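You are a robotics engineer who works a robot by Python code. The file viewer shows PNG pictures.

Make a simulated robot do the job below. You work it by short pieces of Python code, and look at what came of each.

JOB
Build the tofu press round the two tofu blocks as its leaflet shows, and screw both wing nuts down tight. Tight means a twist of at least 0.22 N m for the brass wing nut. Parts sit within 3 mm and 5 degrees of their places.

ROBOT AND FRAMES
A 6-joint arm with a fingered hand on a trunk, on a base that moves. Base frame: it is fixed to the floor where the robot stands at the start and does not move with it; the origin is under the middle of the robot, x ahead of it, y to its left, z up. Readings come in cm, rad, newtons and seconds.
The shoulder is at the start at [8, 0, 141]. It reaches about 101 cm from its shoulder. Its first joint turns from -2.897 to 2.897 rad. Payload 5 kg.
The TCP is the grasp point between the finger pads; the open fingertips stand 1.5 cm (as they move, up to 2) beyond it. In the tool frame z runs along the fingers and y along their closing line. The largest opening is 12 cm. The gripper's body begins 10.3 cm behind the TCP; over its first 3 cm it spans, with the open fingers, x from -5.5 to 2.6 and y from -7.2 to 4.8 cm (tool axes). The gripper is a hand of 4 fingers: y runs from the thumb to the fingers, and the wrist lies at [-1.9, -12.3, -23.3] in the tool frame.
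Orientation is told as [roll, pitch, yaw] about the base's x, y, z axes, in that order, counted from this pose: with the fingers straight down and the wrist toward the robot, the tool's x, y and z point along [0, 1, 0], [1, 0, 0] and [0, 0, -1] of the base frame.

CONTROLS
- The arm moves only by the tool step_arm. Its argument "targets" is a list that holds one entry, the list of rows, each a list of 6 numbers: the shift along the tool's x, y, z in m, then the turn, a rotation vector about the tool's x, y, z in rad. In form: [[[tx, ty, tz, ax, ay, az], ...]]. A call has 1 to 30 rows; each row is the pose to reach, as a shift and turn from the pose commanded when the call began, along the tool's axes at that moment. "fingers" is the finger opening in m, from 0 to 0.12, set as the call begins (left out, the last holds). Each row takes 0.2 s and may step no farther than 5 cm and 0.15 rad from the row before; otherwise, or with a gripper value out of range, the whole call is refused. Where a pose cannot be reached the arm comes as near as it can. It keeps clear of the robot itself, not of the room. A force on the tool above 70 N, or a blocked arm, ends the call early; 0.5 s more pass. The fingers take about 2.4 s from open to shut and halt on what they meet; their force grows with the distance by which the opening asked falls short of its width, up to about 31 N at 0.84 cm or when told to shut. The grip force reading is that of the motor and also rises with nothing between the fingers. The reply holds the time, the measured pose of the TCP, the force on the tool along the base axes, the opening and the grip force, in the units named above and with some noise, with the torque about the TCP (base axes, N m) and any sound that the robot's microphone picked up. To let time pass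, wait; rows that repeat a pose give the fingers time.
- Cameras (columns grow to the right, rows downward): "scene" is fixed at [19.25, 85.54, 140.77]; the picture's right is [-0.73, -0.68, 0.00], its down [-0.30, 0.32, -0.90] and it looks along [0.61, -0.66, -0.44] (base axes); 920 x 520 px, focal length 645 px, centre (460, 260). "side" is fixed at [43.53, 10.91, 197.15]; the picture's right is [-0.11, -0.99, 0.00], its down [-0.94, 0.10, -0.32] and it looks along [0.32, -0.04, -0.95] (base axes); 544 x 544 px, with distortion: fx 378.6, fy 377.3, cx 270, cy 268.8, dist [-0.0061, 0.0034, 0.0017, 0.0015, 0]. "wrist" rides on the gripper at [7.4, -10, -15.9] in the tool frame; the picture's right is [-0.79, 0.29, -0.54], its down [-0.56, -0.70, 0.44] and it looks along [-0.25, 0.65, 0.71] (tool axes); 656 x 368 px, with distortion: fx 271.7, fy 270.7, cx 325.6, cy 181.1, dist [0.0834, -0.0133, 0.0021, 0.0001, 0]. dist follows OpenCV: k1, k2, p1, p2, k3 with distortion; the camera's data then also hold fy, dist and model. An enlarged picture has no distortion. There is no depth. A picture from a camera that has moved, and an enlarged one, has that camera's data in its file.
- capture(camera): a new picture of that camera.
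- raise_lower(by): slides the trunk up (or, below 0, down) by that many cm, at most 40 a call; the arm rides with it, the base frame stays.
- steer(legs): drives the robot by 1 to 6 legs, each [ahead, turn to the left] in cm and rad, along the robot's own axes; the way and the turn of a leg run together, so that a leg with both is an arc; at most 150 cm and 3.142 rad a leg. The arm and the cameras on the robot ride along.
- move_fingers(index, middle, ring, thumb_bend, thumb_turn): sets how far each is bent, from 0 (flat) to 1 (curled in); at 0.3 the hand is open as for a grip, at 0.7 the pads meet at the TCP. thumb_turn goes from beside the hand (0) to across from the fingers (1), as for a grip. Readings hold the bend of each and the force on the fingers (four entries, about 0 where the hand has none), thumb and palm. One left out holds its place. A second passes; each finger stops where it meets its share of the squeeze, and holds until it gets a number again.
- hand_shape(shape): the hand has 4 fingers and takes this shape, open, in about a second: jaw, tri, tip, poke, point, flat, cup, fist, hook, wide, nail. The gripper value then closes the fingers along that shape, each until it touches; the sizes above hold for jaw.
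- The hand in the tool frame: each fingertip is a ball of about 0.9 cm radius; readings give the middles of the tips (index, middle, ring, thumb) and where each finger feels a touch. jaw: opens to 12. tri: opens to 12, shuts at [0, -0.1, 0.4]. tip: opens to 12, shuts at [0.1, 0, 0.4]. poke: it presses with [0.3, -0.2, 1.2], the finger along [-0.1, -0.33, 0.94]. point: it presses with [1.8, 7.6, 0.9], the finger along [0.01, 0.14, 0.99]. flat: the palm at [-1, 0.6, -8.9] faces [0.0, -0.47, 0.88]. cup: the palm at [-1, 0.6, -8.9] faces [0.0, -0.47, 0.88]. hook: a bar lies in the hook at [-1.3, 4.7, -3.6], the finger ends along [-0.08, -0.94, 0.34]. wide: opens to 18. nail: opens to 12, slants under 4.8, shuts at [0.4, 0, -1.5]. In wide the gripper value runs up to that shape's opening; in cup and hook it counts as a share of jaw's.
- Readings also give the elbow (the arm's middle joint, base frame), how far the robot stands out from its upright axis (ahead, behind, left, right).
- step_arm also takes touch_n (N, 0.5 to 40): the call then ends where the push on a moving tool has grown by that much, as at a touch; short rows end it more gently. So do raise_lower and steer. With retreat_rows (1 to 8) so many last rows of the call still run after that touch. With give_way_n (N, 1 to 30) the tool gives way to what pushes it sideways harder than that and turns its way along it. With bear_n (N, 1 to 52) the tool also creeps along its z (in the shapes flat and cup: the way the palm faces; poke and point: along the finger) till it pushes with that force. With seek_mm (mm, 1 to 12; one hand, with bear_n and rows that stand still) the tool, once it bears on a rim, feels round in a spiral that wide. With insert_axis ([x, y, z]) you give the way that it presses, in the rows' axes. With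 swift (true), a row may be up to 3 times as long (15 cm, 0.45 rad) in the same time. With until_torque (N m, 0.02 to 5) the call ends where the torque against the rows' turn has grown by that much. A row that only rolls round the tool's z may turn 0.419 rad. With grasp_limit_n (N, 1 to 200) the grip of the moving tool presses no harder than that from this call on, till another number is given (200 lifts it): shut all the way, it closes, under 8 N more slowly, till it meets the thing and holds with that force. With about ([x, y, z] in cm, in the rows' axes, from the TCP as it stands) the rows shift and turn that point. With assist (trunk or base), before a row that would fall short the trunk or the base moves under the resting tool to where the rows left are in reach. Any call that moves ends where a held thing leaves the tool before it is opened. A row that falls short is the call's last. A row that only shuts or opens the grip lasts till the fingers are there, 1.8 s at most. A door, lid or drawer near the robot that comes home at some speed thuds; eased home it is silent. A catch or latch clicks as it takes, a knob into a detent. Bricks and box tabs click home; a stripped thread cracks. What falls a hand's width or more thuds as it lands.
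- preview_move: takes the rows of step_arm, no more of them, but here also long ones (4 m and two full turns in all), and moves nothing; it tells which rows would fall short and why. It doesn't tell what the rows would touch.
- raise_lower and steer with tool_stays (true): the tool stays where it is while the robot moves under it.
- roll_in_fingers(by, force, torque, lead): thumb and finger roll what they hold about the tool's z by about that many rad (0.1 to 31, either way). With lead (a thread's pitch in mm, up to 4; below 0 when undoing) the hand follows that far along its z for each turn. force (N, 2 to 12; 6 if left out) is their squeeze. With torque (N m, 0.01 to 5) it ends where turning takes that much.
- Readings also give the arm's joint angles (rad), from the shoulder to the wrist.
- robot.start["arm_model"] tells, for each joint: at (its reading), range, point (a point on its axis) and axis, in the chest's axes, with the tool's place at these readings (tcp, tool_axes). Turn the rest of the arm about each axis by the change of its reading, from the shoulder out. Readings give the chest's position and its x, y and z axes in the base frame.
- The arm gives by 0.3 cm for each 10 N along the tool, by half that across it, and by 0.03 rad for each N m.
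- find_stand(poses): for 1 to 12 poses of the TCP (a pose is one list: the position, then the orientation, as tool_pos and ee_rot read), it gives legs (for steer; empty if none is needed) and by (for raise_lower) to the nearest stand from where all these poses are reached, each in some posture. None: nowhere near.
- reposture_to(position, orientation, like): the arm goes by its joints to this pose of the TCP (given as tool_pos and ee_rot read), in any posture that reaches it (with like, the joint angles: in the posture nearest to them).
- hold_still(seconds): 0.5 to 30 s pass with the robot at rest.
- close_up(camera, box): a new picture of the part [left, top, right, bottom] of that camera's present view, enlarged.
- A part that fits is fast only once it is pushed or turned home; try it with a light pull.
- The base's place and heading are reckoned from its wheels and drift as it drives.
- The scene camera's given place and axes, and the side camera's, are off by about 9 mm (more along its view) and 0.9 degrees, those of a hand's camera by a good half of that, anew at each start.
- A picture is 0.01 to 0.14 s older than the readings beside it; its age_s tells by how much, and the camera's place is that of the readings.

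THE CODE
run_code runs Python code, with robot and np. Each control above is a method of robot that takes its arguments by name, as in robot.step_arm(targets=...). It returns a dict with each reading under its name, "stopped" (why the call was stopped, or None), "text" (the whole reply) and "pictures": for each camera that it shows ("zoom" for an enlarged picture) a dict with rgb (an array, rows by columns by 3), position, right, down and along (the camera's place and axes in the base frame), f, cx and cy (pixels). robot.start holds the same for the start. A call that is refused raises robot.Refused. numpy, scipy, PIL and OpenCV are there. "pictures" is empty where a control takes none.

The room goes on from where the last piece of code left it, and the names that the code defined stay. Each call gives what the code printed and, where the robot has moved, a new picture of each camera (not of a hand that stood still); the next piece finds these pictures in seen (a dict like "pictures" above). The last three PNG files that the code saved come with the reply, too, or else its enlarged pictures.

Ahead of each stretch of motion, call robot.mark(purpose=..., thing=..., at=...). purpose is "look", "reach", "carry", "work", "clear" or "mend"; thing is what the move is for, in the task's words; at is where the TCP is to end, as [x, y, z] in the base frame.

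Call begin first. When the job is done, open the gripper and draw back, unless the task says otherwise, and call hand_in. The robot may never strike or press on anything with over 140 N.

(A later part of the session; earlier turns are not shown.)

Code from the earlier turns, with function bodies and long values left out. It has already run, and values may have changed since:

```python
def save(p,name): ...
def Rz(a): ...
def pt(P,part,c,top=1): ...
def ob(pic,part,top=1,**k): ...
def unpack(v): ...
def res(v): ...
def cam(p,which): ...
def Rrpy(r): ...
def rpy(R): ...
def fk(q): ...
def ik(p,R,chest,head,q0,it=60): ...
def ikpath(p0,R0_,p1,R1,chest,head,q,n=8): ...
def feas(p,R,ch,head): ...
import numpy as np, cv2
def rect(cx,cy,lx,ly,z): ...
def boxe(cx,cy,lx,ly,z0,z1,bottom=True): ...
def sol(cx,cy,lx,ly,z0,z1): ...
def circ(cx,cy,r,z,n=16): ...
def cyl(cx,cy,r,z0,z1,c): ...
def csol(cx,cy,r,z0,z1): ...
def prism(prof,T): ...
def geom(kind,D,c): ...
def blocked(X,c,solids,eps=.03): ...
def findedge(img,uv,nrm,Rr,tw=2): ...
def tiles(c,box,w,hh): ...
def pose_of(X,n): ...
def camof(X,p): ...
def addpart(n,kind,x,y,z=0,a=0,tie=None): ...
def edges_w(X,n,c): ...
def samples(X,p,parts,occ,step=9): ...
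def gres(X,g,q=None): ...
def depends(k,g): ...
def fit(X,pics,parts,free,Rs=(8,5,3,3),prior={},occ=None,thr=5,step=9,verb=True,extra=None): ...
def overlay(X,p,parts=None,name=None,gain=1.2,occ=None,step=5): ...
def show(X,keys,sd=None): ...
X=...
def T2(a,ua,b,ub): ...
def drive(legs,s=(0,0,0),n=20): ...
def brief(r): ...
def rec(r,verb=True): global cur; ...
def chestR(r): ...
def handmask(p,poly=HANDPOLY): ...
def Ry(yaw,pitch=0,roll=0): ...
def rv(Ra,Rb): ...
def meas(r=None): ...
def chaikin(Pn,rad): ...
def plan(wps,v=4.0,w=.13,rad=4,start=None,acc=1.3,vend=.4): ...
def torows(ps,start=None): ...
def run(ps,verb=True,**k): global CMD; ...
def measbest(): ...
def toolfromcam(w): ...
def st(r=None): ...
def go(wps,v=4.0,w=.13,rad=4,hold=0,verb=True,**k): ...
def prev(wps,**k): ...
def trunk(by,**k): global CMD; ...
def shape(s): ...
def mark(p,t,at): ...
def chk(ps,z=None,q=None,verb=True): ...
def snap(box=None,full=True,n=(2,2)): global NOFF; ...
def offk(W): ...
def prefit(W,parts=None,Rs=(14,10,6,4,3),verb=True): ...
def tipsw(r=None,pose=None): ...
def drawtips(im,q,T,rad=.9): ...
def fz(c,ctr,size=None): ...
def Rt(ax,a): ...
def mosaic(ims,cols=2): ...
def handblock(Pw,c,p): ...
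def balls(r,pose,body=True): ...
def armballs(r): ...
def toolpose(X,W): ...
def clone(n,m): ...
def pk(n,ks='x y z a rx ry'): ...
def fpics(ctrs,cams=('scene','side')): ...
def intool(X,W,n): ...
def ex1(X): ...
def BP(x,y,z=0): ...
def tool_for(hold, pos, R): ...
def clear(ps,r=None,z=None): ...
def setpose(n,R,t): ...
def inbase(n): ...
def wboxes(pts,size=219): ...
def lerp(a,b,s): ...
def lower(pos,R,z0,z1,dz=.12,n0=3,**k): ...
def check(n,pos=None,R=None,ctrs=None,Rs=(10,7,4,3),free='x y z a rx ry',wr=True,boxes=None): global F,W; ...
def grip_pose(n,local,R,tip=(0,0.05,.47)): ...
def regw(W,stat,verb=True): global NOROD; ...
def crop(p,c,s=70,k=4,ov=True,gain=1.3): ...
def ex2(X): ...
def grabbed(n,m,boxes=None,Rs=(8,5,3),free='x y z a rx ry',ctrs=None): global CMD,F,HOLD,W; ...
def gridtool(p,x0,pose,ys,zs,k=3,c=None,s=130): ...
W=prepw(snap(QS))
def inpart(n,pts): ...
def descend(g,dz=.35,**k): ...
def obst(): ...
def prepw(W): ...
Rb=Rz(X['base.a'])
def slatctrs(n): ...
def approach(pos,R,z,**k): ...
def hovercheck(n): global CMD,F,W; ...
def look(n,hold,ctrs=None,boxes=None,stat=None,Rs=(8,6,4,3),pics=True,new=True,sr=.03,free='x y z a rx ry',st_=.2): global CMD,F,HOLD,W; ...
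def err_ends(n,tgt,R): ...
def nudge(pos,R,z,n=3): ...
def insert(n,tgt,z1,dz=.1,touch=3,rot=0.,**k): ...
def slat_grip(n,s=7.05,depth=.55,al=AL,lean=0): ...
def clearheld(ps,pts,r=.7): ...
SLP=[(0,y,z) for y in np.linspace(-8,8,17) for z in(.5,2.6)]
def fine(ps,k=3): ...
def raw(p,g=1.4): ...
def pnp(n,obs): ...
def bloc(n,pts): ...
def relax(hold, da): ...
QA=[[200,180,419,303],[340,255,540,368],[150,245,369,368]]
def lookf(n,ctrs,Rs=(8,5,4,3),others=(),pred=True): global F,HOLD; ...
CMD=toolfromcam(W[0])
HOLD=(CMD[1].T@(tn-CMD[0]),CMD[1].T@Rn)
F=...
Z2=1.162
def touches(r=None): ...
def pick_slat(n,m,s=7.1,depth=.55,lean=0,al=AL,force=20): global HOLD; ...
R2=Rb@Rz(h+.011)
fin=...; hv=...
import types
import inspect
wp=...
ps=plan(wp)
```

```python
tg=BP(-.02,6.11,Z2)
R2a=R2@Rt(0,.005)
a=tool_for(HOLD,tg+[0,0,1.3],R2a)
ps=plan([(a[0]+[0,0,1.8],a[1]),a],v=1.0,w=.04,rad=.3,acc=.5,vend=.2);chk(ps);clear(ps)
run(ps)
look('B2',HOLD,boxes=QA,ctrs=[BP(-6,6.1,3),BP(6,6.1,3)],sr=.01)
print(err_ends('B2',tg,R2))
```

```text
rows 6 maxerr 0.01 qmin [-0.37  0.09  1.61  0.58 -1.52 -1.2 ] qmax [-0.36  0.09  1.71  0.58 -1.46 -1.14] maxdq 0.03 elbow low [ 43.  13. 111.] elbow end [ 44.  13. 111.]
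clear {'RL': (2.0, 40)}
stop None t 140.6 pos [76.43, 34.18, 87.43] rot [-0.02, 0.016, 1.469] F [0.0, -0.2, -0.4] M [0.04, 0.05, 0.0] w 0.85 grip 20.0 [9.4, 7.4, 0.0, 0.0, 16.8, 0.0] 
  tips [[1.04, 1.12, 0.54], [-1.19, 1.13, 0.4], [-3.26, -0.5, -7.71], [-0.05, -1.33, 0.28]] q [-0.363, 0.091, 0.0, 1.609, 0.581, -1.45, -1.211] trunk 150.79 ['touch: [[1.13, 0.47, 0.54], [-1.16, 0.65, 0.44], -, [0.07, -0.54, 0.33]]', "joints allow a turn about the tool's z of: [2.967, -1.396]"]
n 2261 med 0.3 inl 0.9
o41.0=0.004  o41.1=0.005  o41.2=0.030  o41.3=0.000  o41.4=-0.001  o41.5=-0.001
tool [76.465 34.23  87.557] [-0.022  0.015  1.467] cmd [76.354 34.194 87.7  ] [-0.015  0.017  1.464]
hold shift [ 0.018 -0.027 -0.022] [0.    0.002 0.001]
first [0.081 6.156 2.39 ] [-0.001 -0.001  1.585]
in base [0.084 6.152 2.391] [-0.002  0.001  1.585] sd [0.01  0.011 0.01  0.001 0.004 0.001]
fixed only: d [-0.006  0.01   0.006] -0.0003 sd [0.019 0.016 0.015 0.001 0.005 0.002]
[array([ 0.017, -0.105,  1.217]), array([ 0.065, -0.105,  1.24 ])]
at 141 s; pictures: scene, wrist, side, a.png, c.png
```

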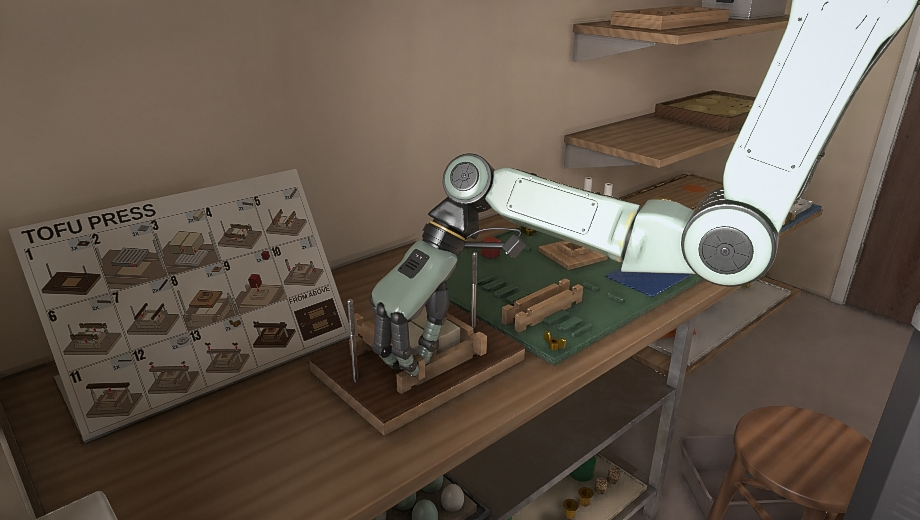

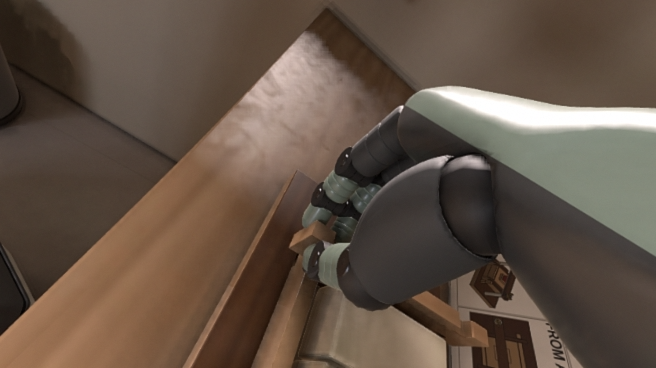

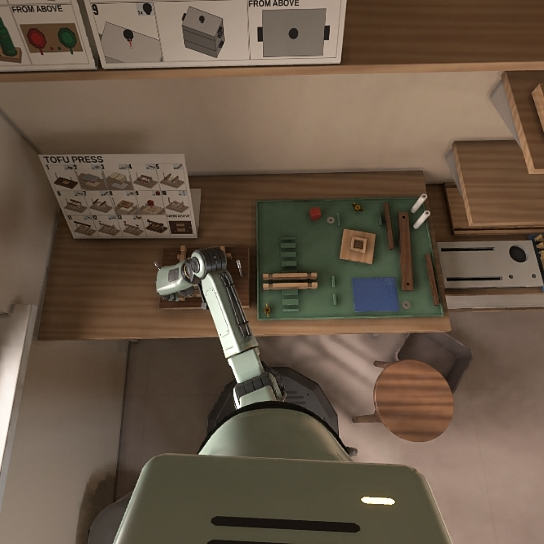

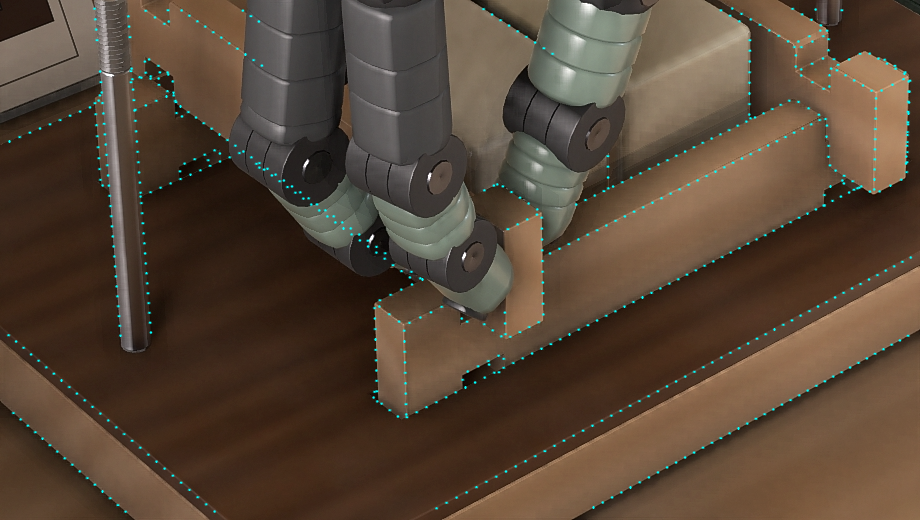

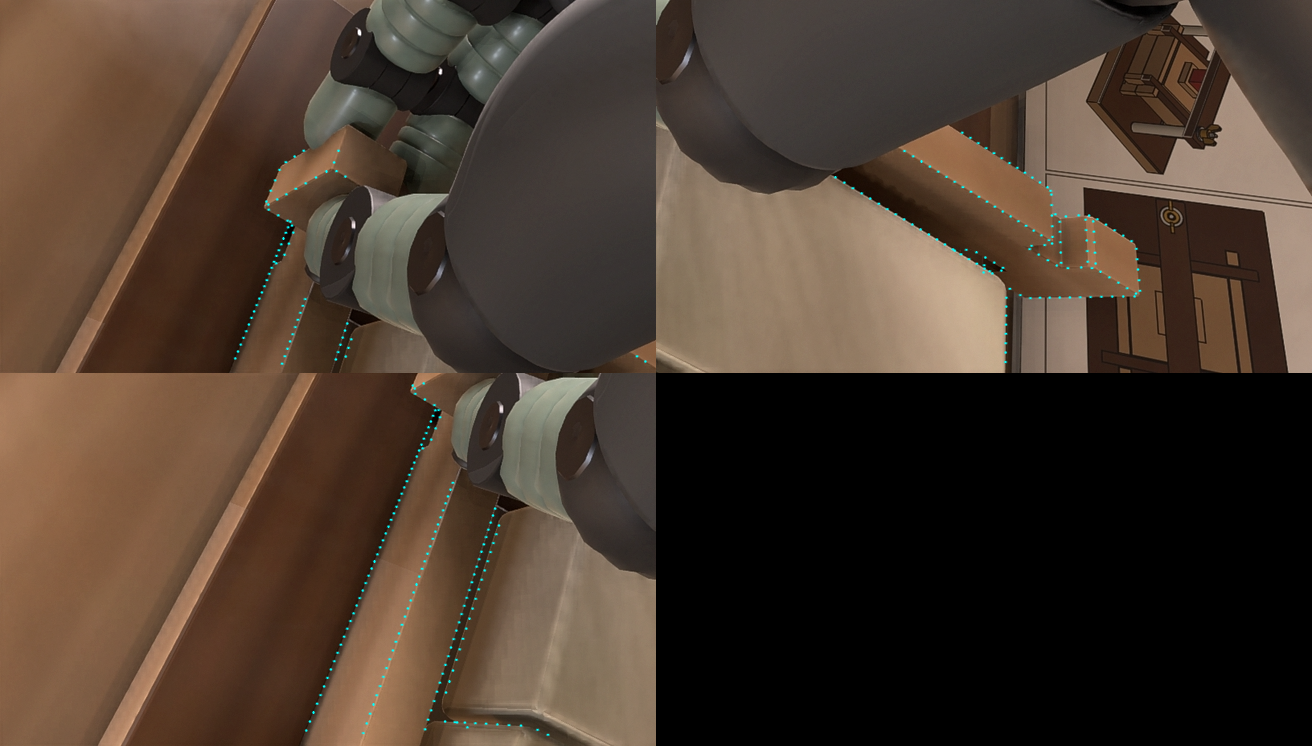

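```python
def slat_at(tg,R,zn,zf):
    return tool_for(HOLD,tg+[0,0,(zn+zf)/2],R@Rt(0,(zn-zf)/12.2))
seq=[(1.18,1.16),(1.12,1.06),(1.05,.94),(.98,.82),(.9,.7),(.82,.58),(.74,.46),(.66,.34),(.58,.22),(.5,.12),(.42,.08)]
ps=[slat_at(tg,R2,*s) for s in seq]
r=run(ps,touch_n=3)
look('B2',HOLD,boxes=QA,ctrs=[BP(-6,6.1,3),BP(6,6.1,3)],sr=.01)
print(err_ends('B2',tg,R2))
```

```text
stop None t 143.0 pos [76.35, 34.33, 86.95] rot [0.01, 0.023, 1.47] F [-0.1, 1.1, 1.2] M [0.0, -0.02, -0.02] w 0.86 grip 20.2 [9.3, 9.1, 0.0, 0.1, 17.1, 0.0] 
  tips [[1.04, 1.12, 0.54], [-1.19, 1.13, 0.4], [-3.26, -0.5, -7.71], [-0.05, -1.33, 0.28]] q [-0.36, 0.106, 0.0, 1.571, 0.586, -1.461, -1.21] trunk 150.79 ['touch: [[1.06, 0.51, 0.45], [-1.27, 0.52, 0.54], -, [0.04, -0.69, 0.32]]', "joints allow a turn about the tool's z of: [2.967, -1.571]"]
n 1941 med 0.33 inl 0.86
o42.0=-0.005  o42.1=0.003  o42.2=-0.002  o42.3=0.000  o42.4=-0.001  o42.5=0.001
tool [76.324 33.96  86.913] [0.009 0.023 1.47 ] cmd [76.428 34.214 86.786] [0.008 0.015 1.464]
hold shift [-0.126  0.13   0.068] [-0.003 -0.009 -0.005]
first [0.031 5.975 1.44 ] [0.028 0.    1.581]
in base [0.023 5.993 1.458] [ 0.026 -0.     1.582] sd [0.014 0.017 0.015 0.001 0.005 0.002]
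fixed only: d [-0.09   0.093  0.116] 0.0032 sd [0.019 0.017 0.015 0.001 0.005 0.001]
[array([-0.118, -0.044,  0.481]), array([-0.117, -0.039,  0.111])]
at 143 s; pictures: scene, wrist, side, a.png, c.png
```

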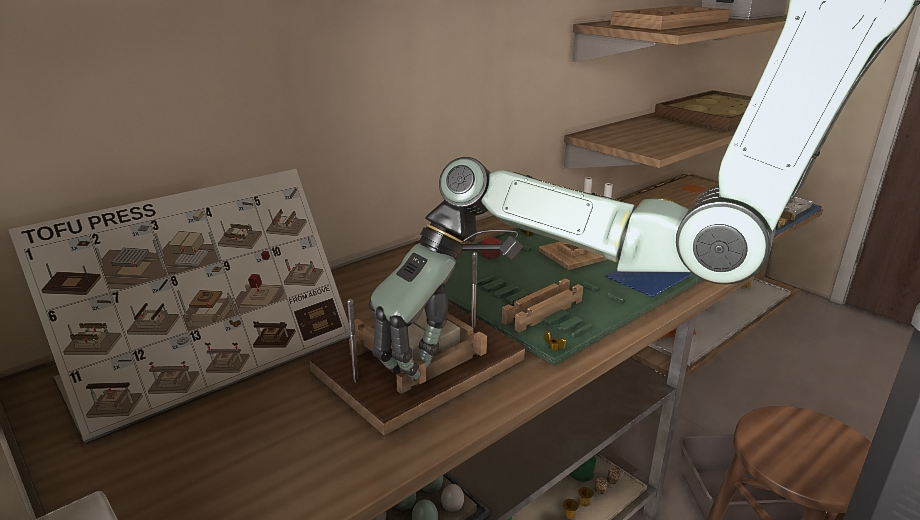

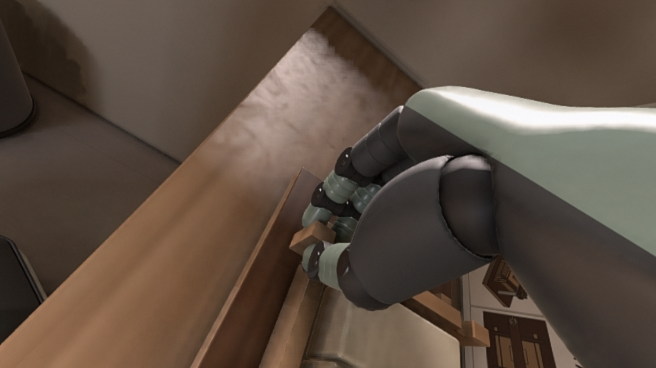

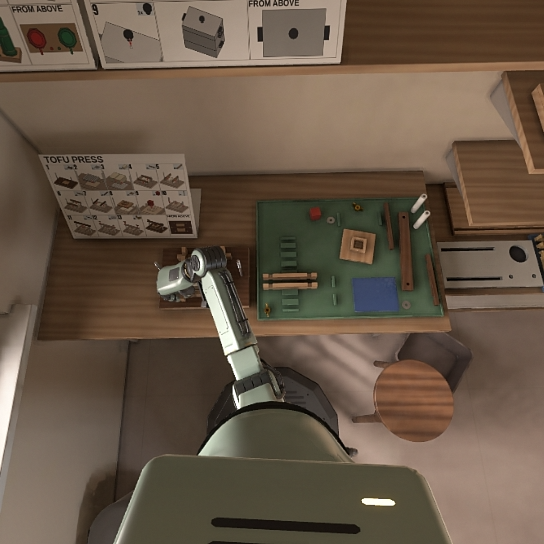

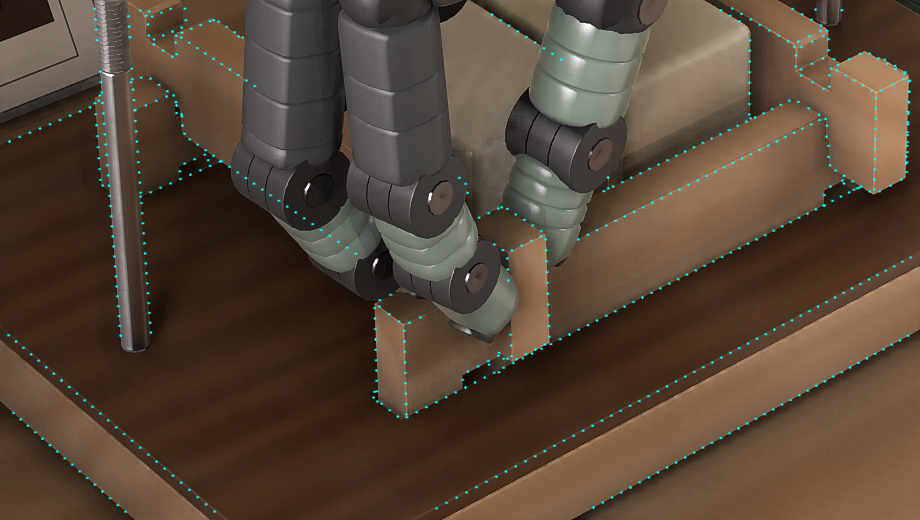

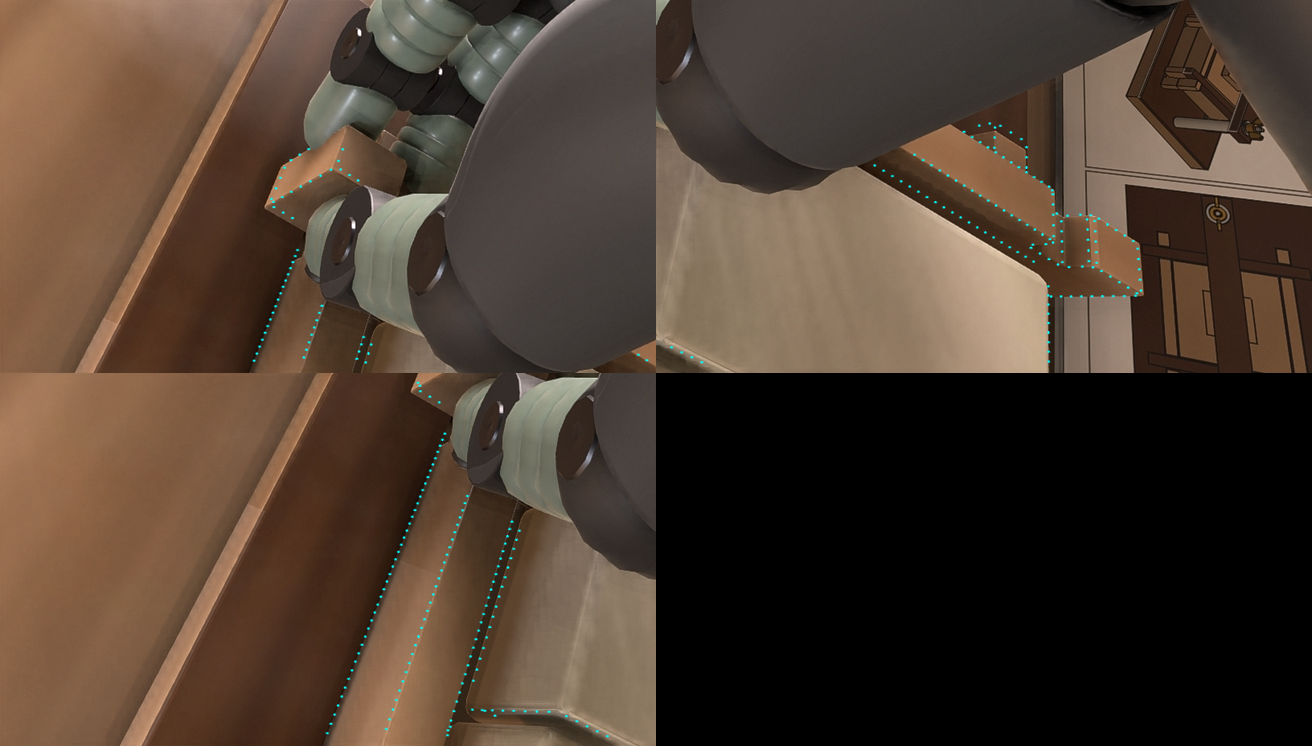

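```python
CMD=lerp(CMD,ps[-1],.9)
mark('clear','wall slat',CMD[0]+[0,0,6])
run([CMD],fingers=.02)
check('B2',tg,R2,ctrs=[BP(-6,6.1,3),BP(6,6.1,3)],wr=False)
for n in ['A1','A2','B1']:
    fit(X,F,[n],pk(n),Rs=(4,3),prior={x:(X[x],.1 if i<3 else .02) for i,x in enumerate(pk(n))},step=6,verb=False);print(n,*inbase(n))
save(raw(fz('scene',pose_of(X,'s5')[1]+[-1.5,0,1.5])),'c.png')
```

```text
stop None t 144.3 pos [76.35, 34.31, 86.9] rot [0.01, 0.023, 1.47] F [0.3, -0.2, 0.5] M [0.0, -0.01, 0.0] w 2.08 grip 0.1 [0.0, 1.2, 0.1, 0.0, 0.0, 0.1] 
  tips [[1.1, 1.64, 0.47], [-1.27, 1.88, 0.4], [-3.26, -0.5, -7.71], [-0.09, -1.87, 0.34]] q [-0.36, 0.106, 0.0, 1.571, 0.586, -1.459, -1.21] trunk 150.79 ['mean force: [-0.32, -0.15, 1.1]', 'touch: [-, [-1.5, 1.63, 1.35], -, -]', "joints allow a turn about the tool's z of: [2.967, -1.571]"]
n 399 med 0.33 inl 0.98
B2 in base [-0.054  6.107  1.175] [0.    0.    1.584] sd [0.019 0.019 0.015 0.001 0.006 0.001]
A1 [ 6.116  0.072 -0.415] [-0.    -0.007  0.007]
A2 [-6.095 -0.074 -0.424] [0.003 0.002 0.009]
B1 [ 0.012 -6.099  1.16 ] [0.003 0.011 1.577]
at 144 s; pictures: scene, wrist, side, a.png, b.png, c.png
```

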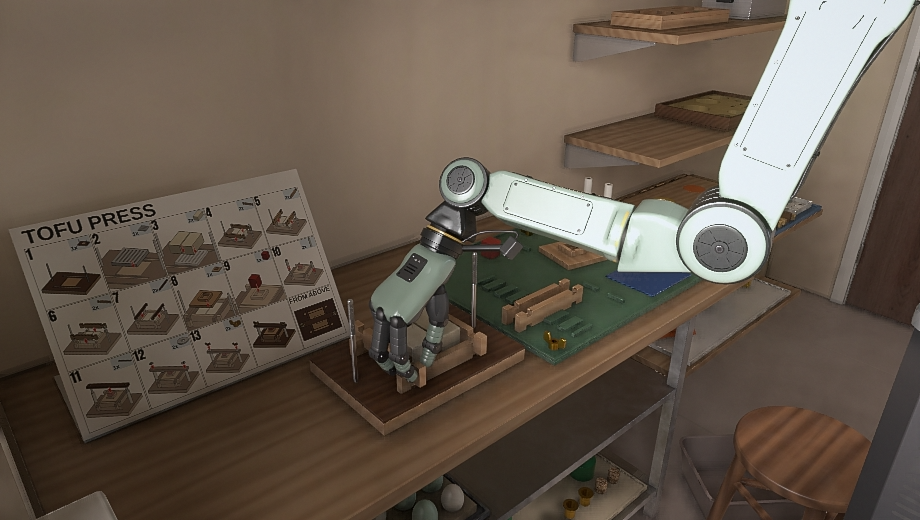

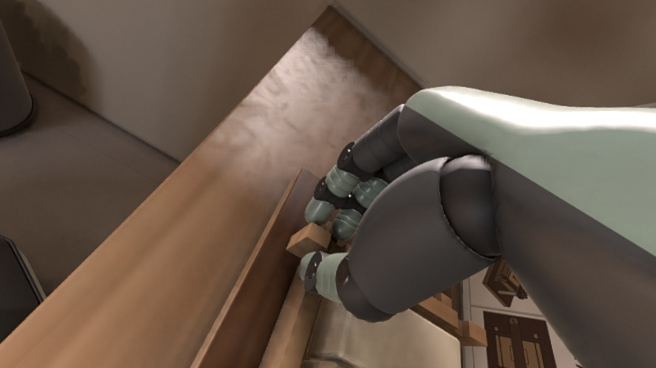

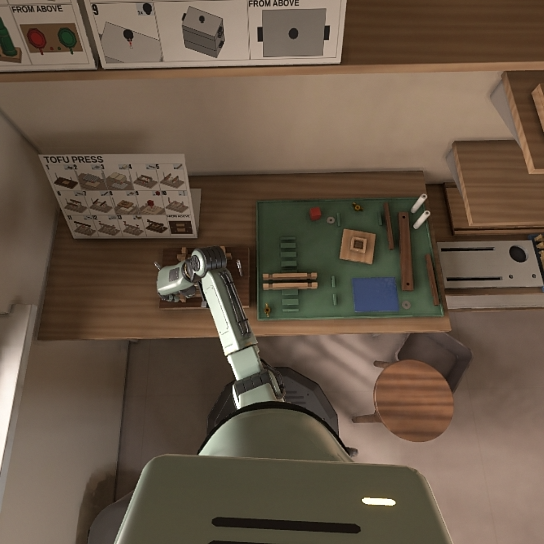

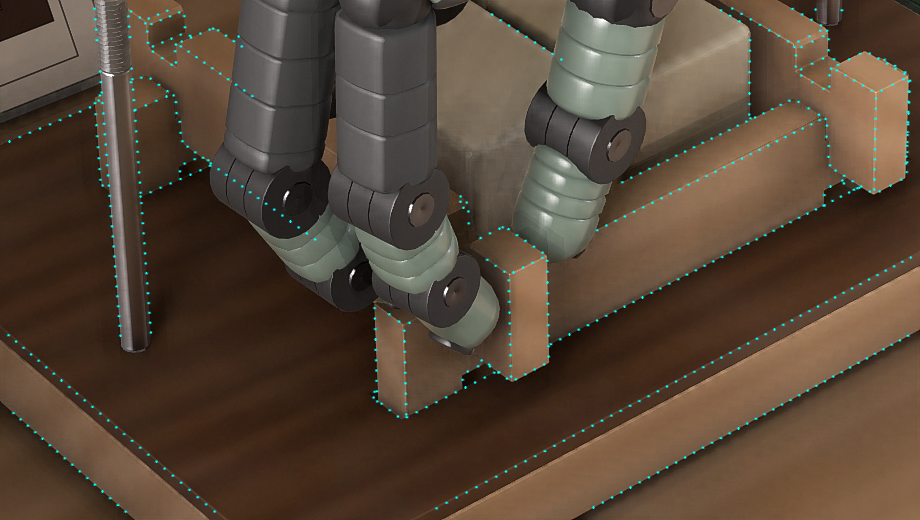

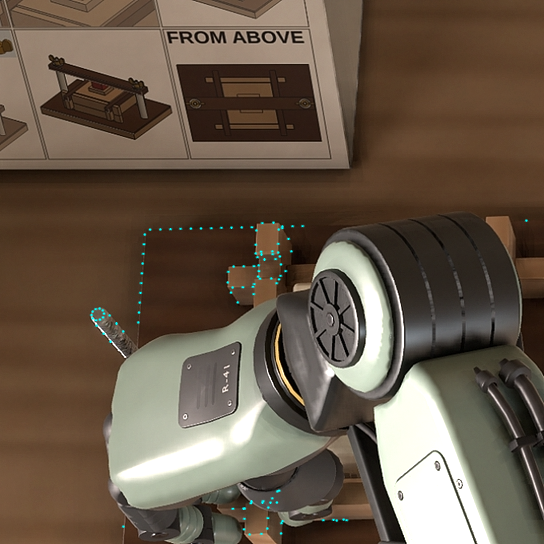

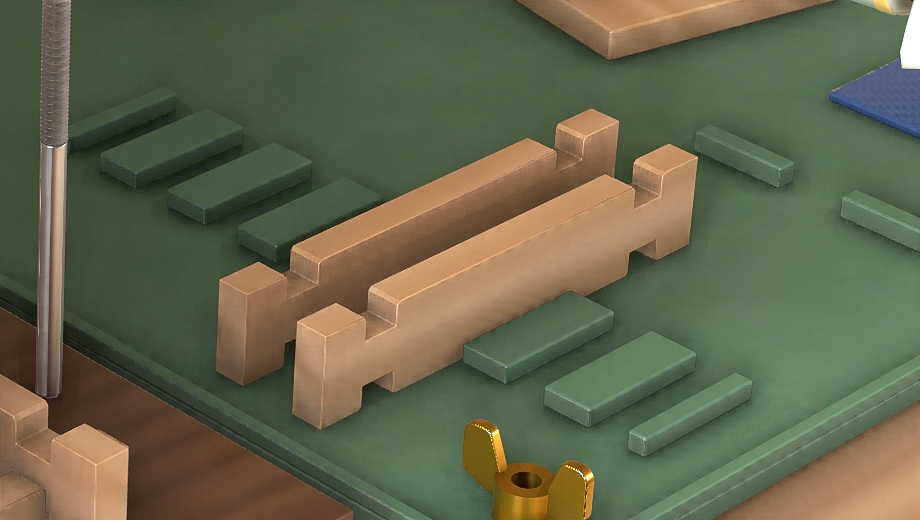

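```python
F=fpics([pose_of(X,'s5')[1]+[-1.5,0,1.5]])
for n in ['s5','s6']:
    fit(X,F,[n],pk(n,'x y a'),Rs=(4,3),step=6,verb=False);show(X,pk(n))
g=slat_grip('s5',0,.5,al=.15)
hov=(g[0]+[0,0,1.6],g[1])
wp=[(CMD[0]+[-.3,-.3,7],CMD[1]),([75.5,29,99.5],lerp(CMD,hov,.15)[1]),([76,14,100.5],lerp(CMD,hov,.7)[1]),(np.r_[hov[0][:2],96],hov[1]),(hov[0]+[0,0,4],hov[1]),hov]
ps=plan(wp);chk(ps);clear(fine(ps));print(g[0],rpy(g[1]))
for p,R in ps: print(p.round(1),np.round(rpy(R),2))
```

```text
s5.x=79.627  s5.y=0.624  s5.z=0.000  s5.a=-0.095  s5.rx=0.000  s5.ry=0.000
s6.x=76.447  s6.y=0.931  s6.z=0.000  s6.a=-0.095  s6.rx=0.000  s6.ry=0.000
rows 20 maxerr 0.01 qmin [-0.35 -0.06  1.6   0.11 -1.71 -1.19] qmax [ 0.23  0.1   2.19  0.59 -1.21 -0.23] maxdq 0.13 elbow low [ 38.  11. 110.] elbow end [ 39.  11. 110.]
clear {'RL': (1.6, 40), 'RR': (3.3, 10)}
[79.714  0.655 83.729] [ 0.     0.15  -0.095]
[76.4 34.1 88. ] [0.01 0.02 1.46]
[76.3 34.  90.5] [0.01 0.02 1.46]
[76.  33.1 94. ] [0.01 0.02 1.43]
[75.8 30.9 97.2] [0.02 0.03 1.32]
[75.6 28.5 98.9] [0.02 0.04 1.2 ]
[75.6 26.2 99.6] [0.02 0.05 1.07]
[75.7 23.9 99.8] [0.02 0.06 0.94]
[ 75.7  21.7 100. ] [0.02 0.07 0.82]
[ 75.8  19.5 100.1] [0.02 0.08 0.69]
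[ 75.9  17.3 100.3] [0.02 0.1  0.56]
[ 76.1  14.8 100.2] [0.02 0.11 0.43]
[76.6 12.  99.7] [0.02 0.12 0.31]
[77.5  8.5 98.6] [0.01 0.13 0.18]
[78.5  4.9 97.4] [0.01 0.14 0.05]
[79.4  1.6 95.6] [ 0.    0.15 -0.06]
[79.7  0.7 92.2] [ 0.    0.15 -0.1 ]
[79.7  0.7 89.4] [ 0.    0.15 -0.1 ]
[79.7  0.7 87.3] [ 0.    0.15 -0.1 ]
[79.7  0.7 85.9] [ 0.    0.15 -0.1 ]
[79.7  0.7 85.3] [ 0.    0.15 -0.1 ]
at 144 s; pictures: 537_zoom.png, 538_zoom.png
```

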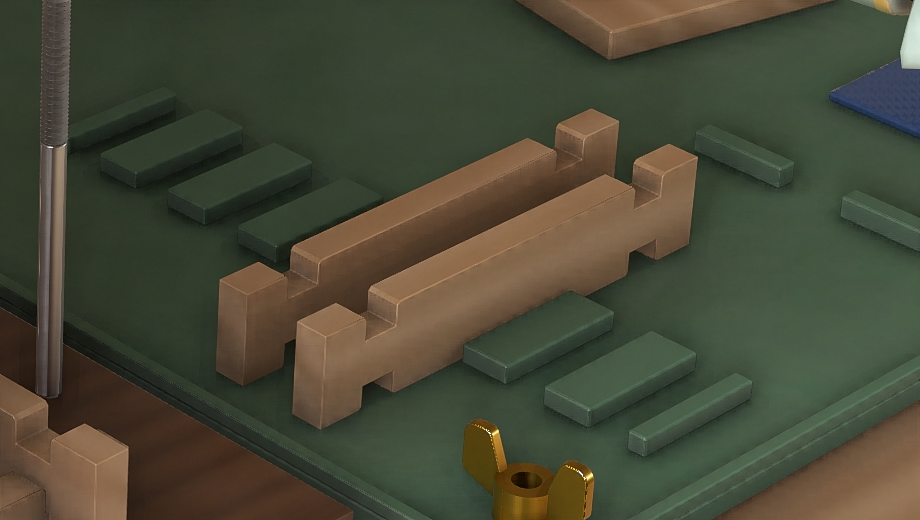

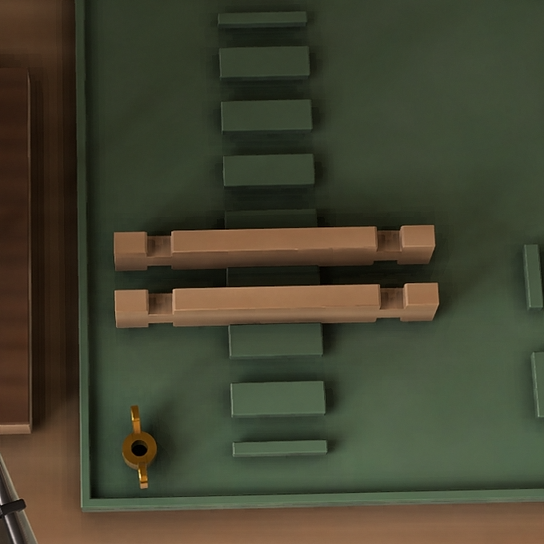

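```python
def depart(up,wp,fingers=None,what=None,n0=None,**k):
    """draw back by 'up' (vector), then reach"""
    ps=plan([(CMD[0]+up,CMD[1])],v=3)
    return ps
up=plan([(CMD[0]+[-.1,-.1,3],CMD[1])],v=3,vend=.8)
run(up,verb=False)
mark('reach','wall slat',g[0])
wp=[(CMD[0]+[-.2,-.2,4],CMD[1])]+wp[1:]
ps=plan(wp);run(ps,fingers=.015)
hovercheck('s5')
save(overlay(X,F[0],step=10),'a.png');save(mosaic([overlay(X,p,step=10) for p in W[1:]]),'c.png')
```

```text
stop None t 149.7 pos [79.78, 0.54, 85.47] rot [-0.001, 0.151, -0.091] F [0.1, 0.2, -0.5] M [0.01, -0.03, 0.01] w 1.4 grip 0.0 [0.1, 0.0, 0.1, 0.1, 0.0, 0.0] 
  tips [[1.15, 1.69, 0.46], [-1.25, 1.6, 0.49], [-3.21, -0.76, -6.59], [0.02, -1.78, 0.35]] q [0.23, -0.035, 0.0, 1.73, 0.122, -1.215, -0.257] trunk 150.79 ["joints allow a turn about the tool's z of: [2.094, -2.793]"]
n 1373 med 0.23 inl 0.92
o43.0=-0.154  o43.1=0.081  o43.2=0.082  o43.3=0.000  o43.4=0.001  o43.5=0.000
n 499 med 0.23 inl 0.97
slat moved [0.006 0.001 0.   ] 0.0012444706996258686
tool [79.69   0.664 85.456] [ 0.     0.153 -0.09 ] cmd [79.714  0.655 85.329] [ 0.     0.15  -0.095]
[[ 1.649  1.201  3.763]
 [ 1.564 -1.2    3.747]
 [ 0.316 -3.165 11.103]
 [-1.76   0.058  4.399]]
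at 150 s; pictures: scene, wrist, side, a.png, c.png
```

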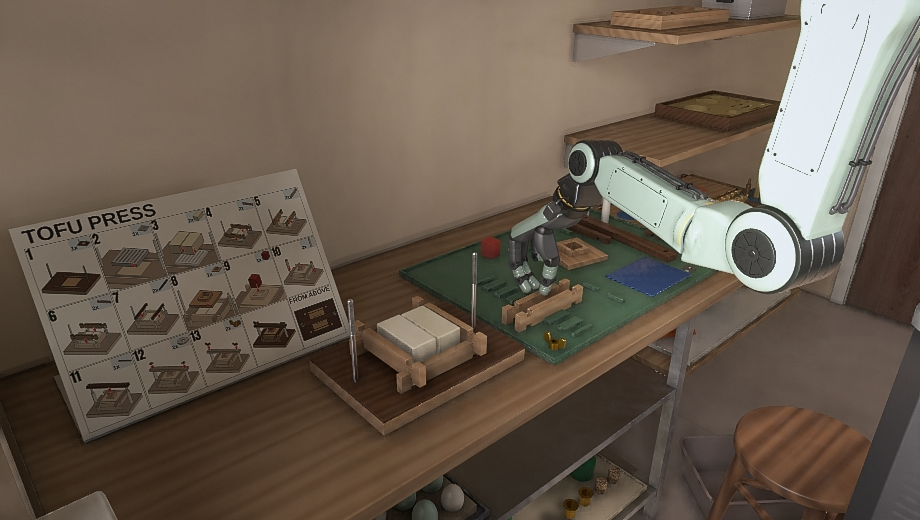

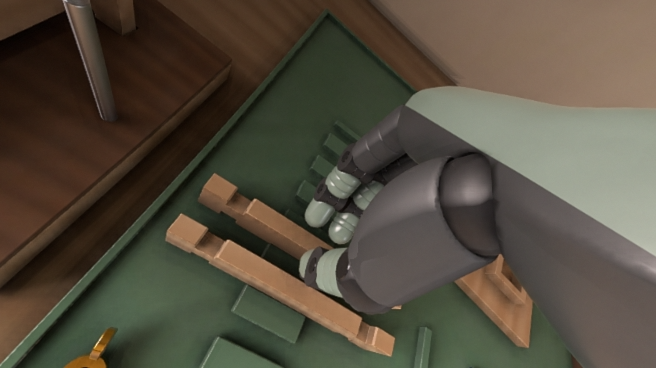

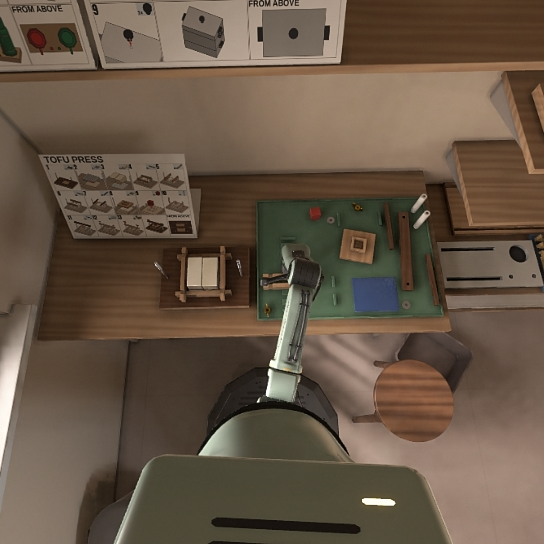

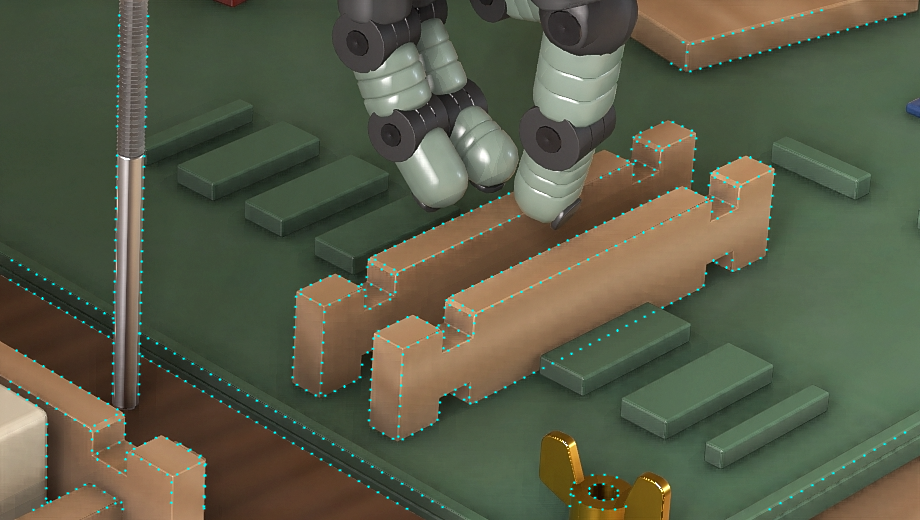

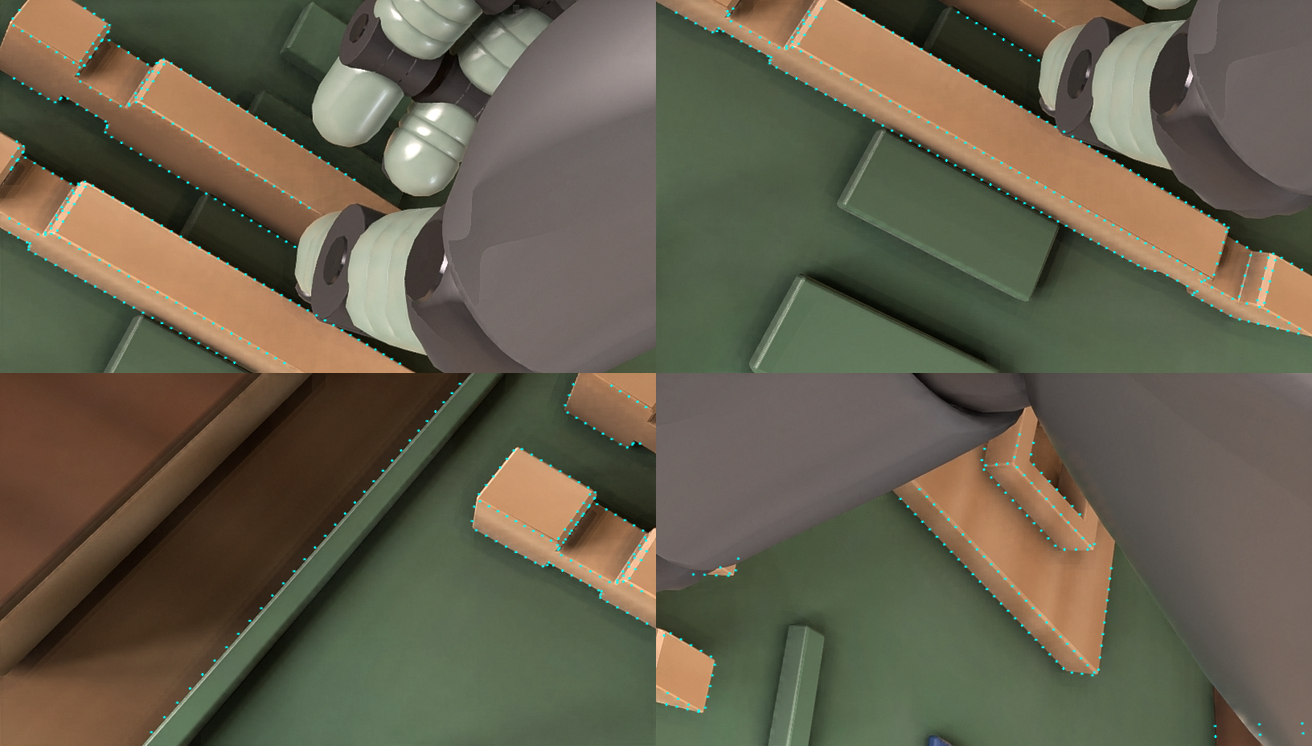

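```python
CMD=(CMD[0]-[.05,0,0],CMD[1])
pick_slat('s5','C1',s=0,depth=.5,al=.15,force=16)
print(inpart('C1',tipsw(pose=CMD)))
```

```text
stop None t 152.1 pos [79.92, 0.61, 83.7] rot [0.003, 0.152, -0.097] F [1.0, 0.3, -0.5] M [0.01, -0.03, 0.02] w 0.78 grip 16.2 [7.7, 7.9, 0.0, 0.0, 14.7, 0.0] 
  tips [[1.16, 1.22, 0.57], [-1.2, 1.21, 0.64], [-3.37, -0.84, -7.11], [-0.01, -1.32, 0.28]] q [0.227, -0.033, 0.0, 1.677, 0.119, -1.164, -0.251] trunk 150.79 ['mean force: [0.23, -0.18, 0.34]', 'touch: [[1.07, 0.67, 0.53], [-1.23, 0.63, 0.45], -, [0.02, -0.6, 0.27]]', "joints allow a turn about the tool's z of: [2.967, -2.443]"]
n 998 med 0.3 inl 0.89
o44.0=0.003  o44.1=0.046  o44.2=-0.031  o44.3=0.000  o44.4=-0.001  o44.5=0.001
n 471 med 0.21 inl 0.94
moved [-0.089  0.015  0.079] -0.006 0.013 0.096 tool [79.788  0.696 83.688] [-0.     0.152 -0.099] cmd [79.721  0.657 83.729] [ 0.     0.15  -0.094]
hold [-0.08   0.164  2.633]
touch in slat [[ 0.62   1.157  2.069]
 [ 0.587 -1.143  2.158]
 [-0.633  0.106  2.401]]
[[ 1.167  1.247  1.998]
 [ 1.156 -1.113  1.936]
 [-0.46  -3.261  9.794]
 [-1.352  0.076  2.431]]
at 152 s; pictures: scene, wrist, side, a.png, c.png
```

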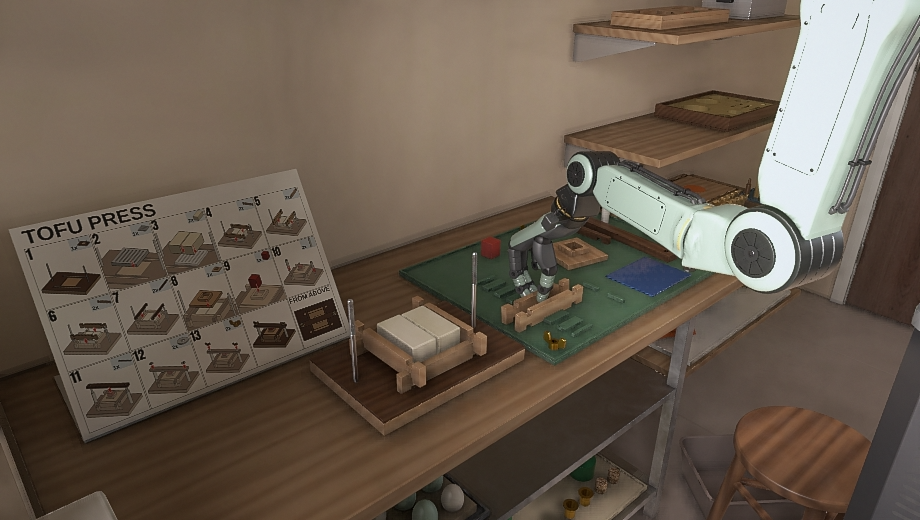

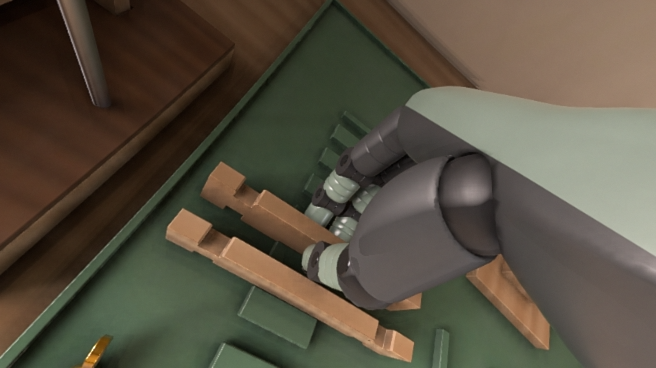

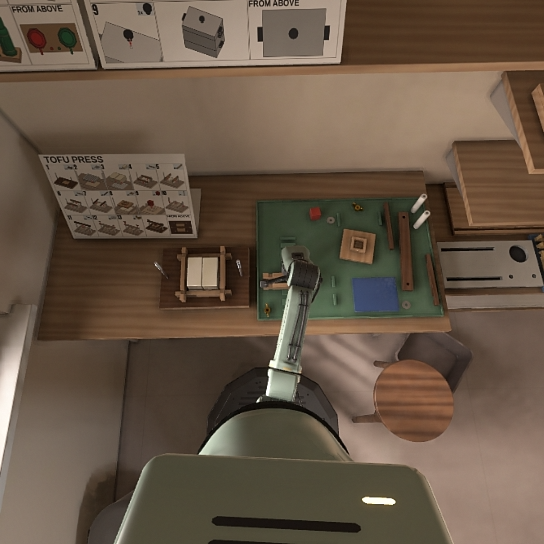

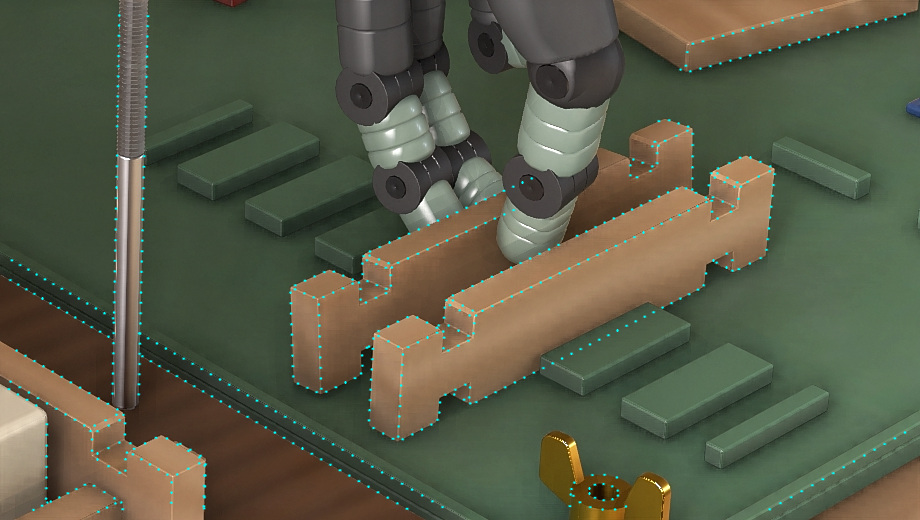

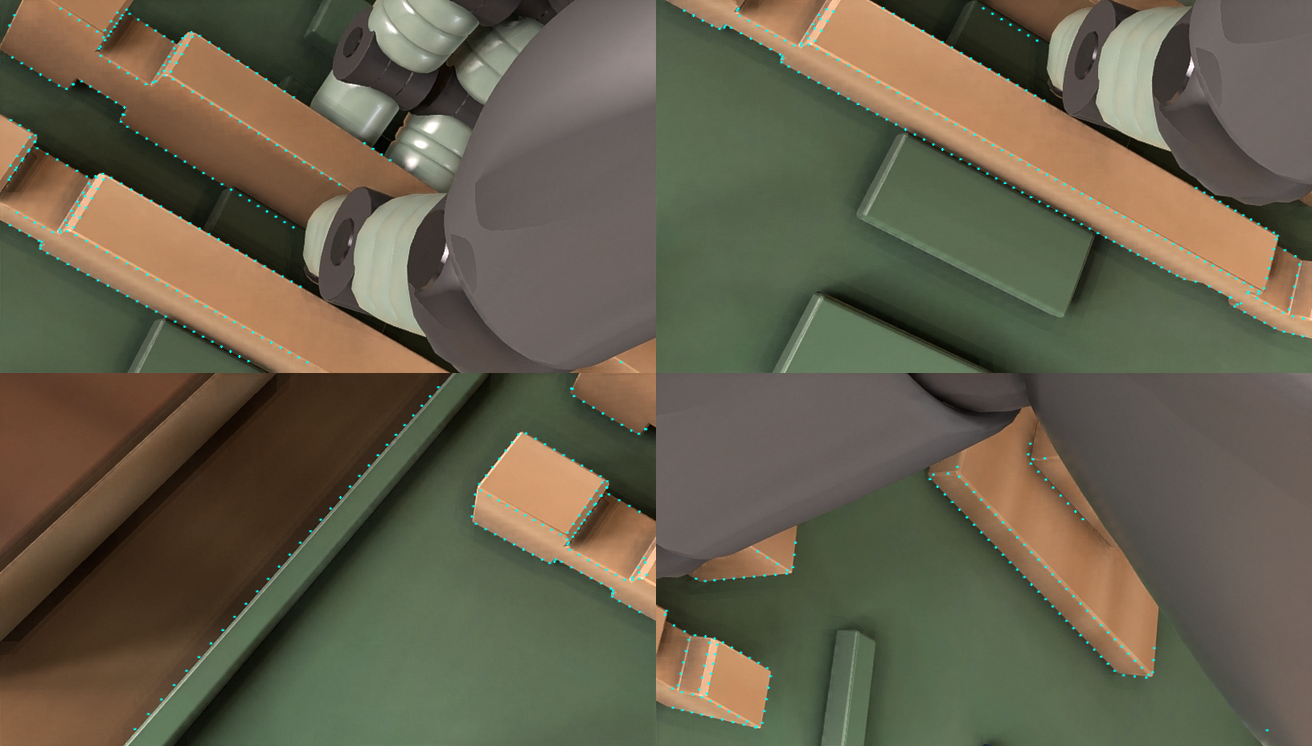

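```python
Z3=2.74
H0=HOLD;Rrel=Ry(0).T  # part upright with the hand upright
ctr=np.array([0,0,2.3]);pc=HOLD[0]+HOLD[1]@ctr
HOLD=(pc-HOLD[1]@Rt(1,.05)@ctr,HOLD[1]@Rt(1,.05))
tg=BP(6.10,.07,Z3);R3=Rb@Rz(.007)
hv=tool_for(HOLD,tg+[0,0,2.4],R3);fin=tool_for(HOLD,tg,R3);print(hv[0],rpy(hv[1]))
wp=[(CMD[0]+[.6,0,7],CMD[1]),(np.array([87.5,7,97.5]),lerp(CMD,hv,.7)[1]),(np.r_[hv[0][:2]+[0,-3],97.5],hv[1]),(hv[0]+[0,0,3.5],hv[1]),hv]
ps=plan(wp);chk(ps);clear(fine(ps));clearheld(fine(ps),SLP)
for p,R in ps: print(p.round(1),np.round(rpy(R),2))
```

```text
[88.912 27.152 90.68 ] [-0.003  0.005 -0.086]
rows 14 maxerr 0.01 qmin [-0.45 -0.03  1.65 -0.28 -1.4  -0.24] qmax [ 0.23  0.13  1.91  0.12 -1.2   0.46] maxdq 0.1 elbow low [ 39.  11. 110.] elbow end [ 45.  15. 111.]
clear {'RR': (3.2, 32)}
held clear {'RR': 3.8}
[79.9  0.7 84.9] [-0.    0.15 -0.1 ]
[80.1  0.7 87.3] [-0.    0.15 -0.1 ]
[81.1  1.4 90.8] [-0.    0.14 -0.1 ]
[83.3  3.3 93.5] [-0.    0.11 -0.1 ]
[85.7  5.5 95.8] [-0.    0.08 -0.09]
[87.4  8.7 97.3] [-0.    0.05 -0.09]
[88.  12.6 97.5] [-0.    0.03 -0.09]
[88.3 16.6 97.5] [-0.    0.02 -0.09]
[88.6 20.6 97.5] [-0.    0.01 -0.09]
[88.9 24.2 96.8] [-0.    0.01 -0.09]
[88.9 26.4 94.9] [-0.    0.01 -0.09]
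[88.9 27.1 92.8] [-0.    0.01 -0.09]
[88.9 27.2 91.4] [-0.    0.01 -0.09]
[88.9 27.2 90.7] [-0.    0.01 -0.09]
at 152 s; pictures: none, as the robot has not moved
```

```python
mark('carry','wall slat',fin[0])
run(ps)
lookf('C1',[BP(6.1,5,6),BP(6.1,-5,6)])
print(err_ends('C1',tg,R3))
print('touch',inpart('C1',touches()@CMD[1].T+CMD[0]))
```

```text
stop None t 155.4 pos [88.89, 27.15, 90.66] rot [-0.008, 0.003, -0.084] F [0.6, 0.3, 0.7] M [0.05, -0.01, 0.0] w 0.71 grip 15.6 [7.3, 7.4, 0.0, 0.0, 14.9, 0.1] 
  tips [[1.16, 1.22, 0.57], [-1.2, 1.21, 0.64], [-3.34, -0.54, -7.84], [-0.01, -1.32, 0.28]] q [-0.459, 0.124, 0.0, 1.655, -0.284, -1.199, 0.464] trunk 150.79 ['touch: [[1.09, 0.55, 0.43], [-1.18, 0.66, 0.47], -, [0.02, -0.64, 0.34]]', "joints allow a turn about the tool's z of: [2.269, -2.618]"]
n 743 med 0.31 inl 0.98
C1 [6.111 0.116 5.1  ] [-0.002 -0.034  0.003]
[array([0.039, 0.045, 2.348]), array([-0.016,  0.046,  2.372])]
touch [[ 0.572  1.13   2.224]
 [ 0.692 -1.14   2.182]
 [-0.608  0.054  2.362]]
at 155 s; pictures: scene, wrist, side, a.png, b.png
```

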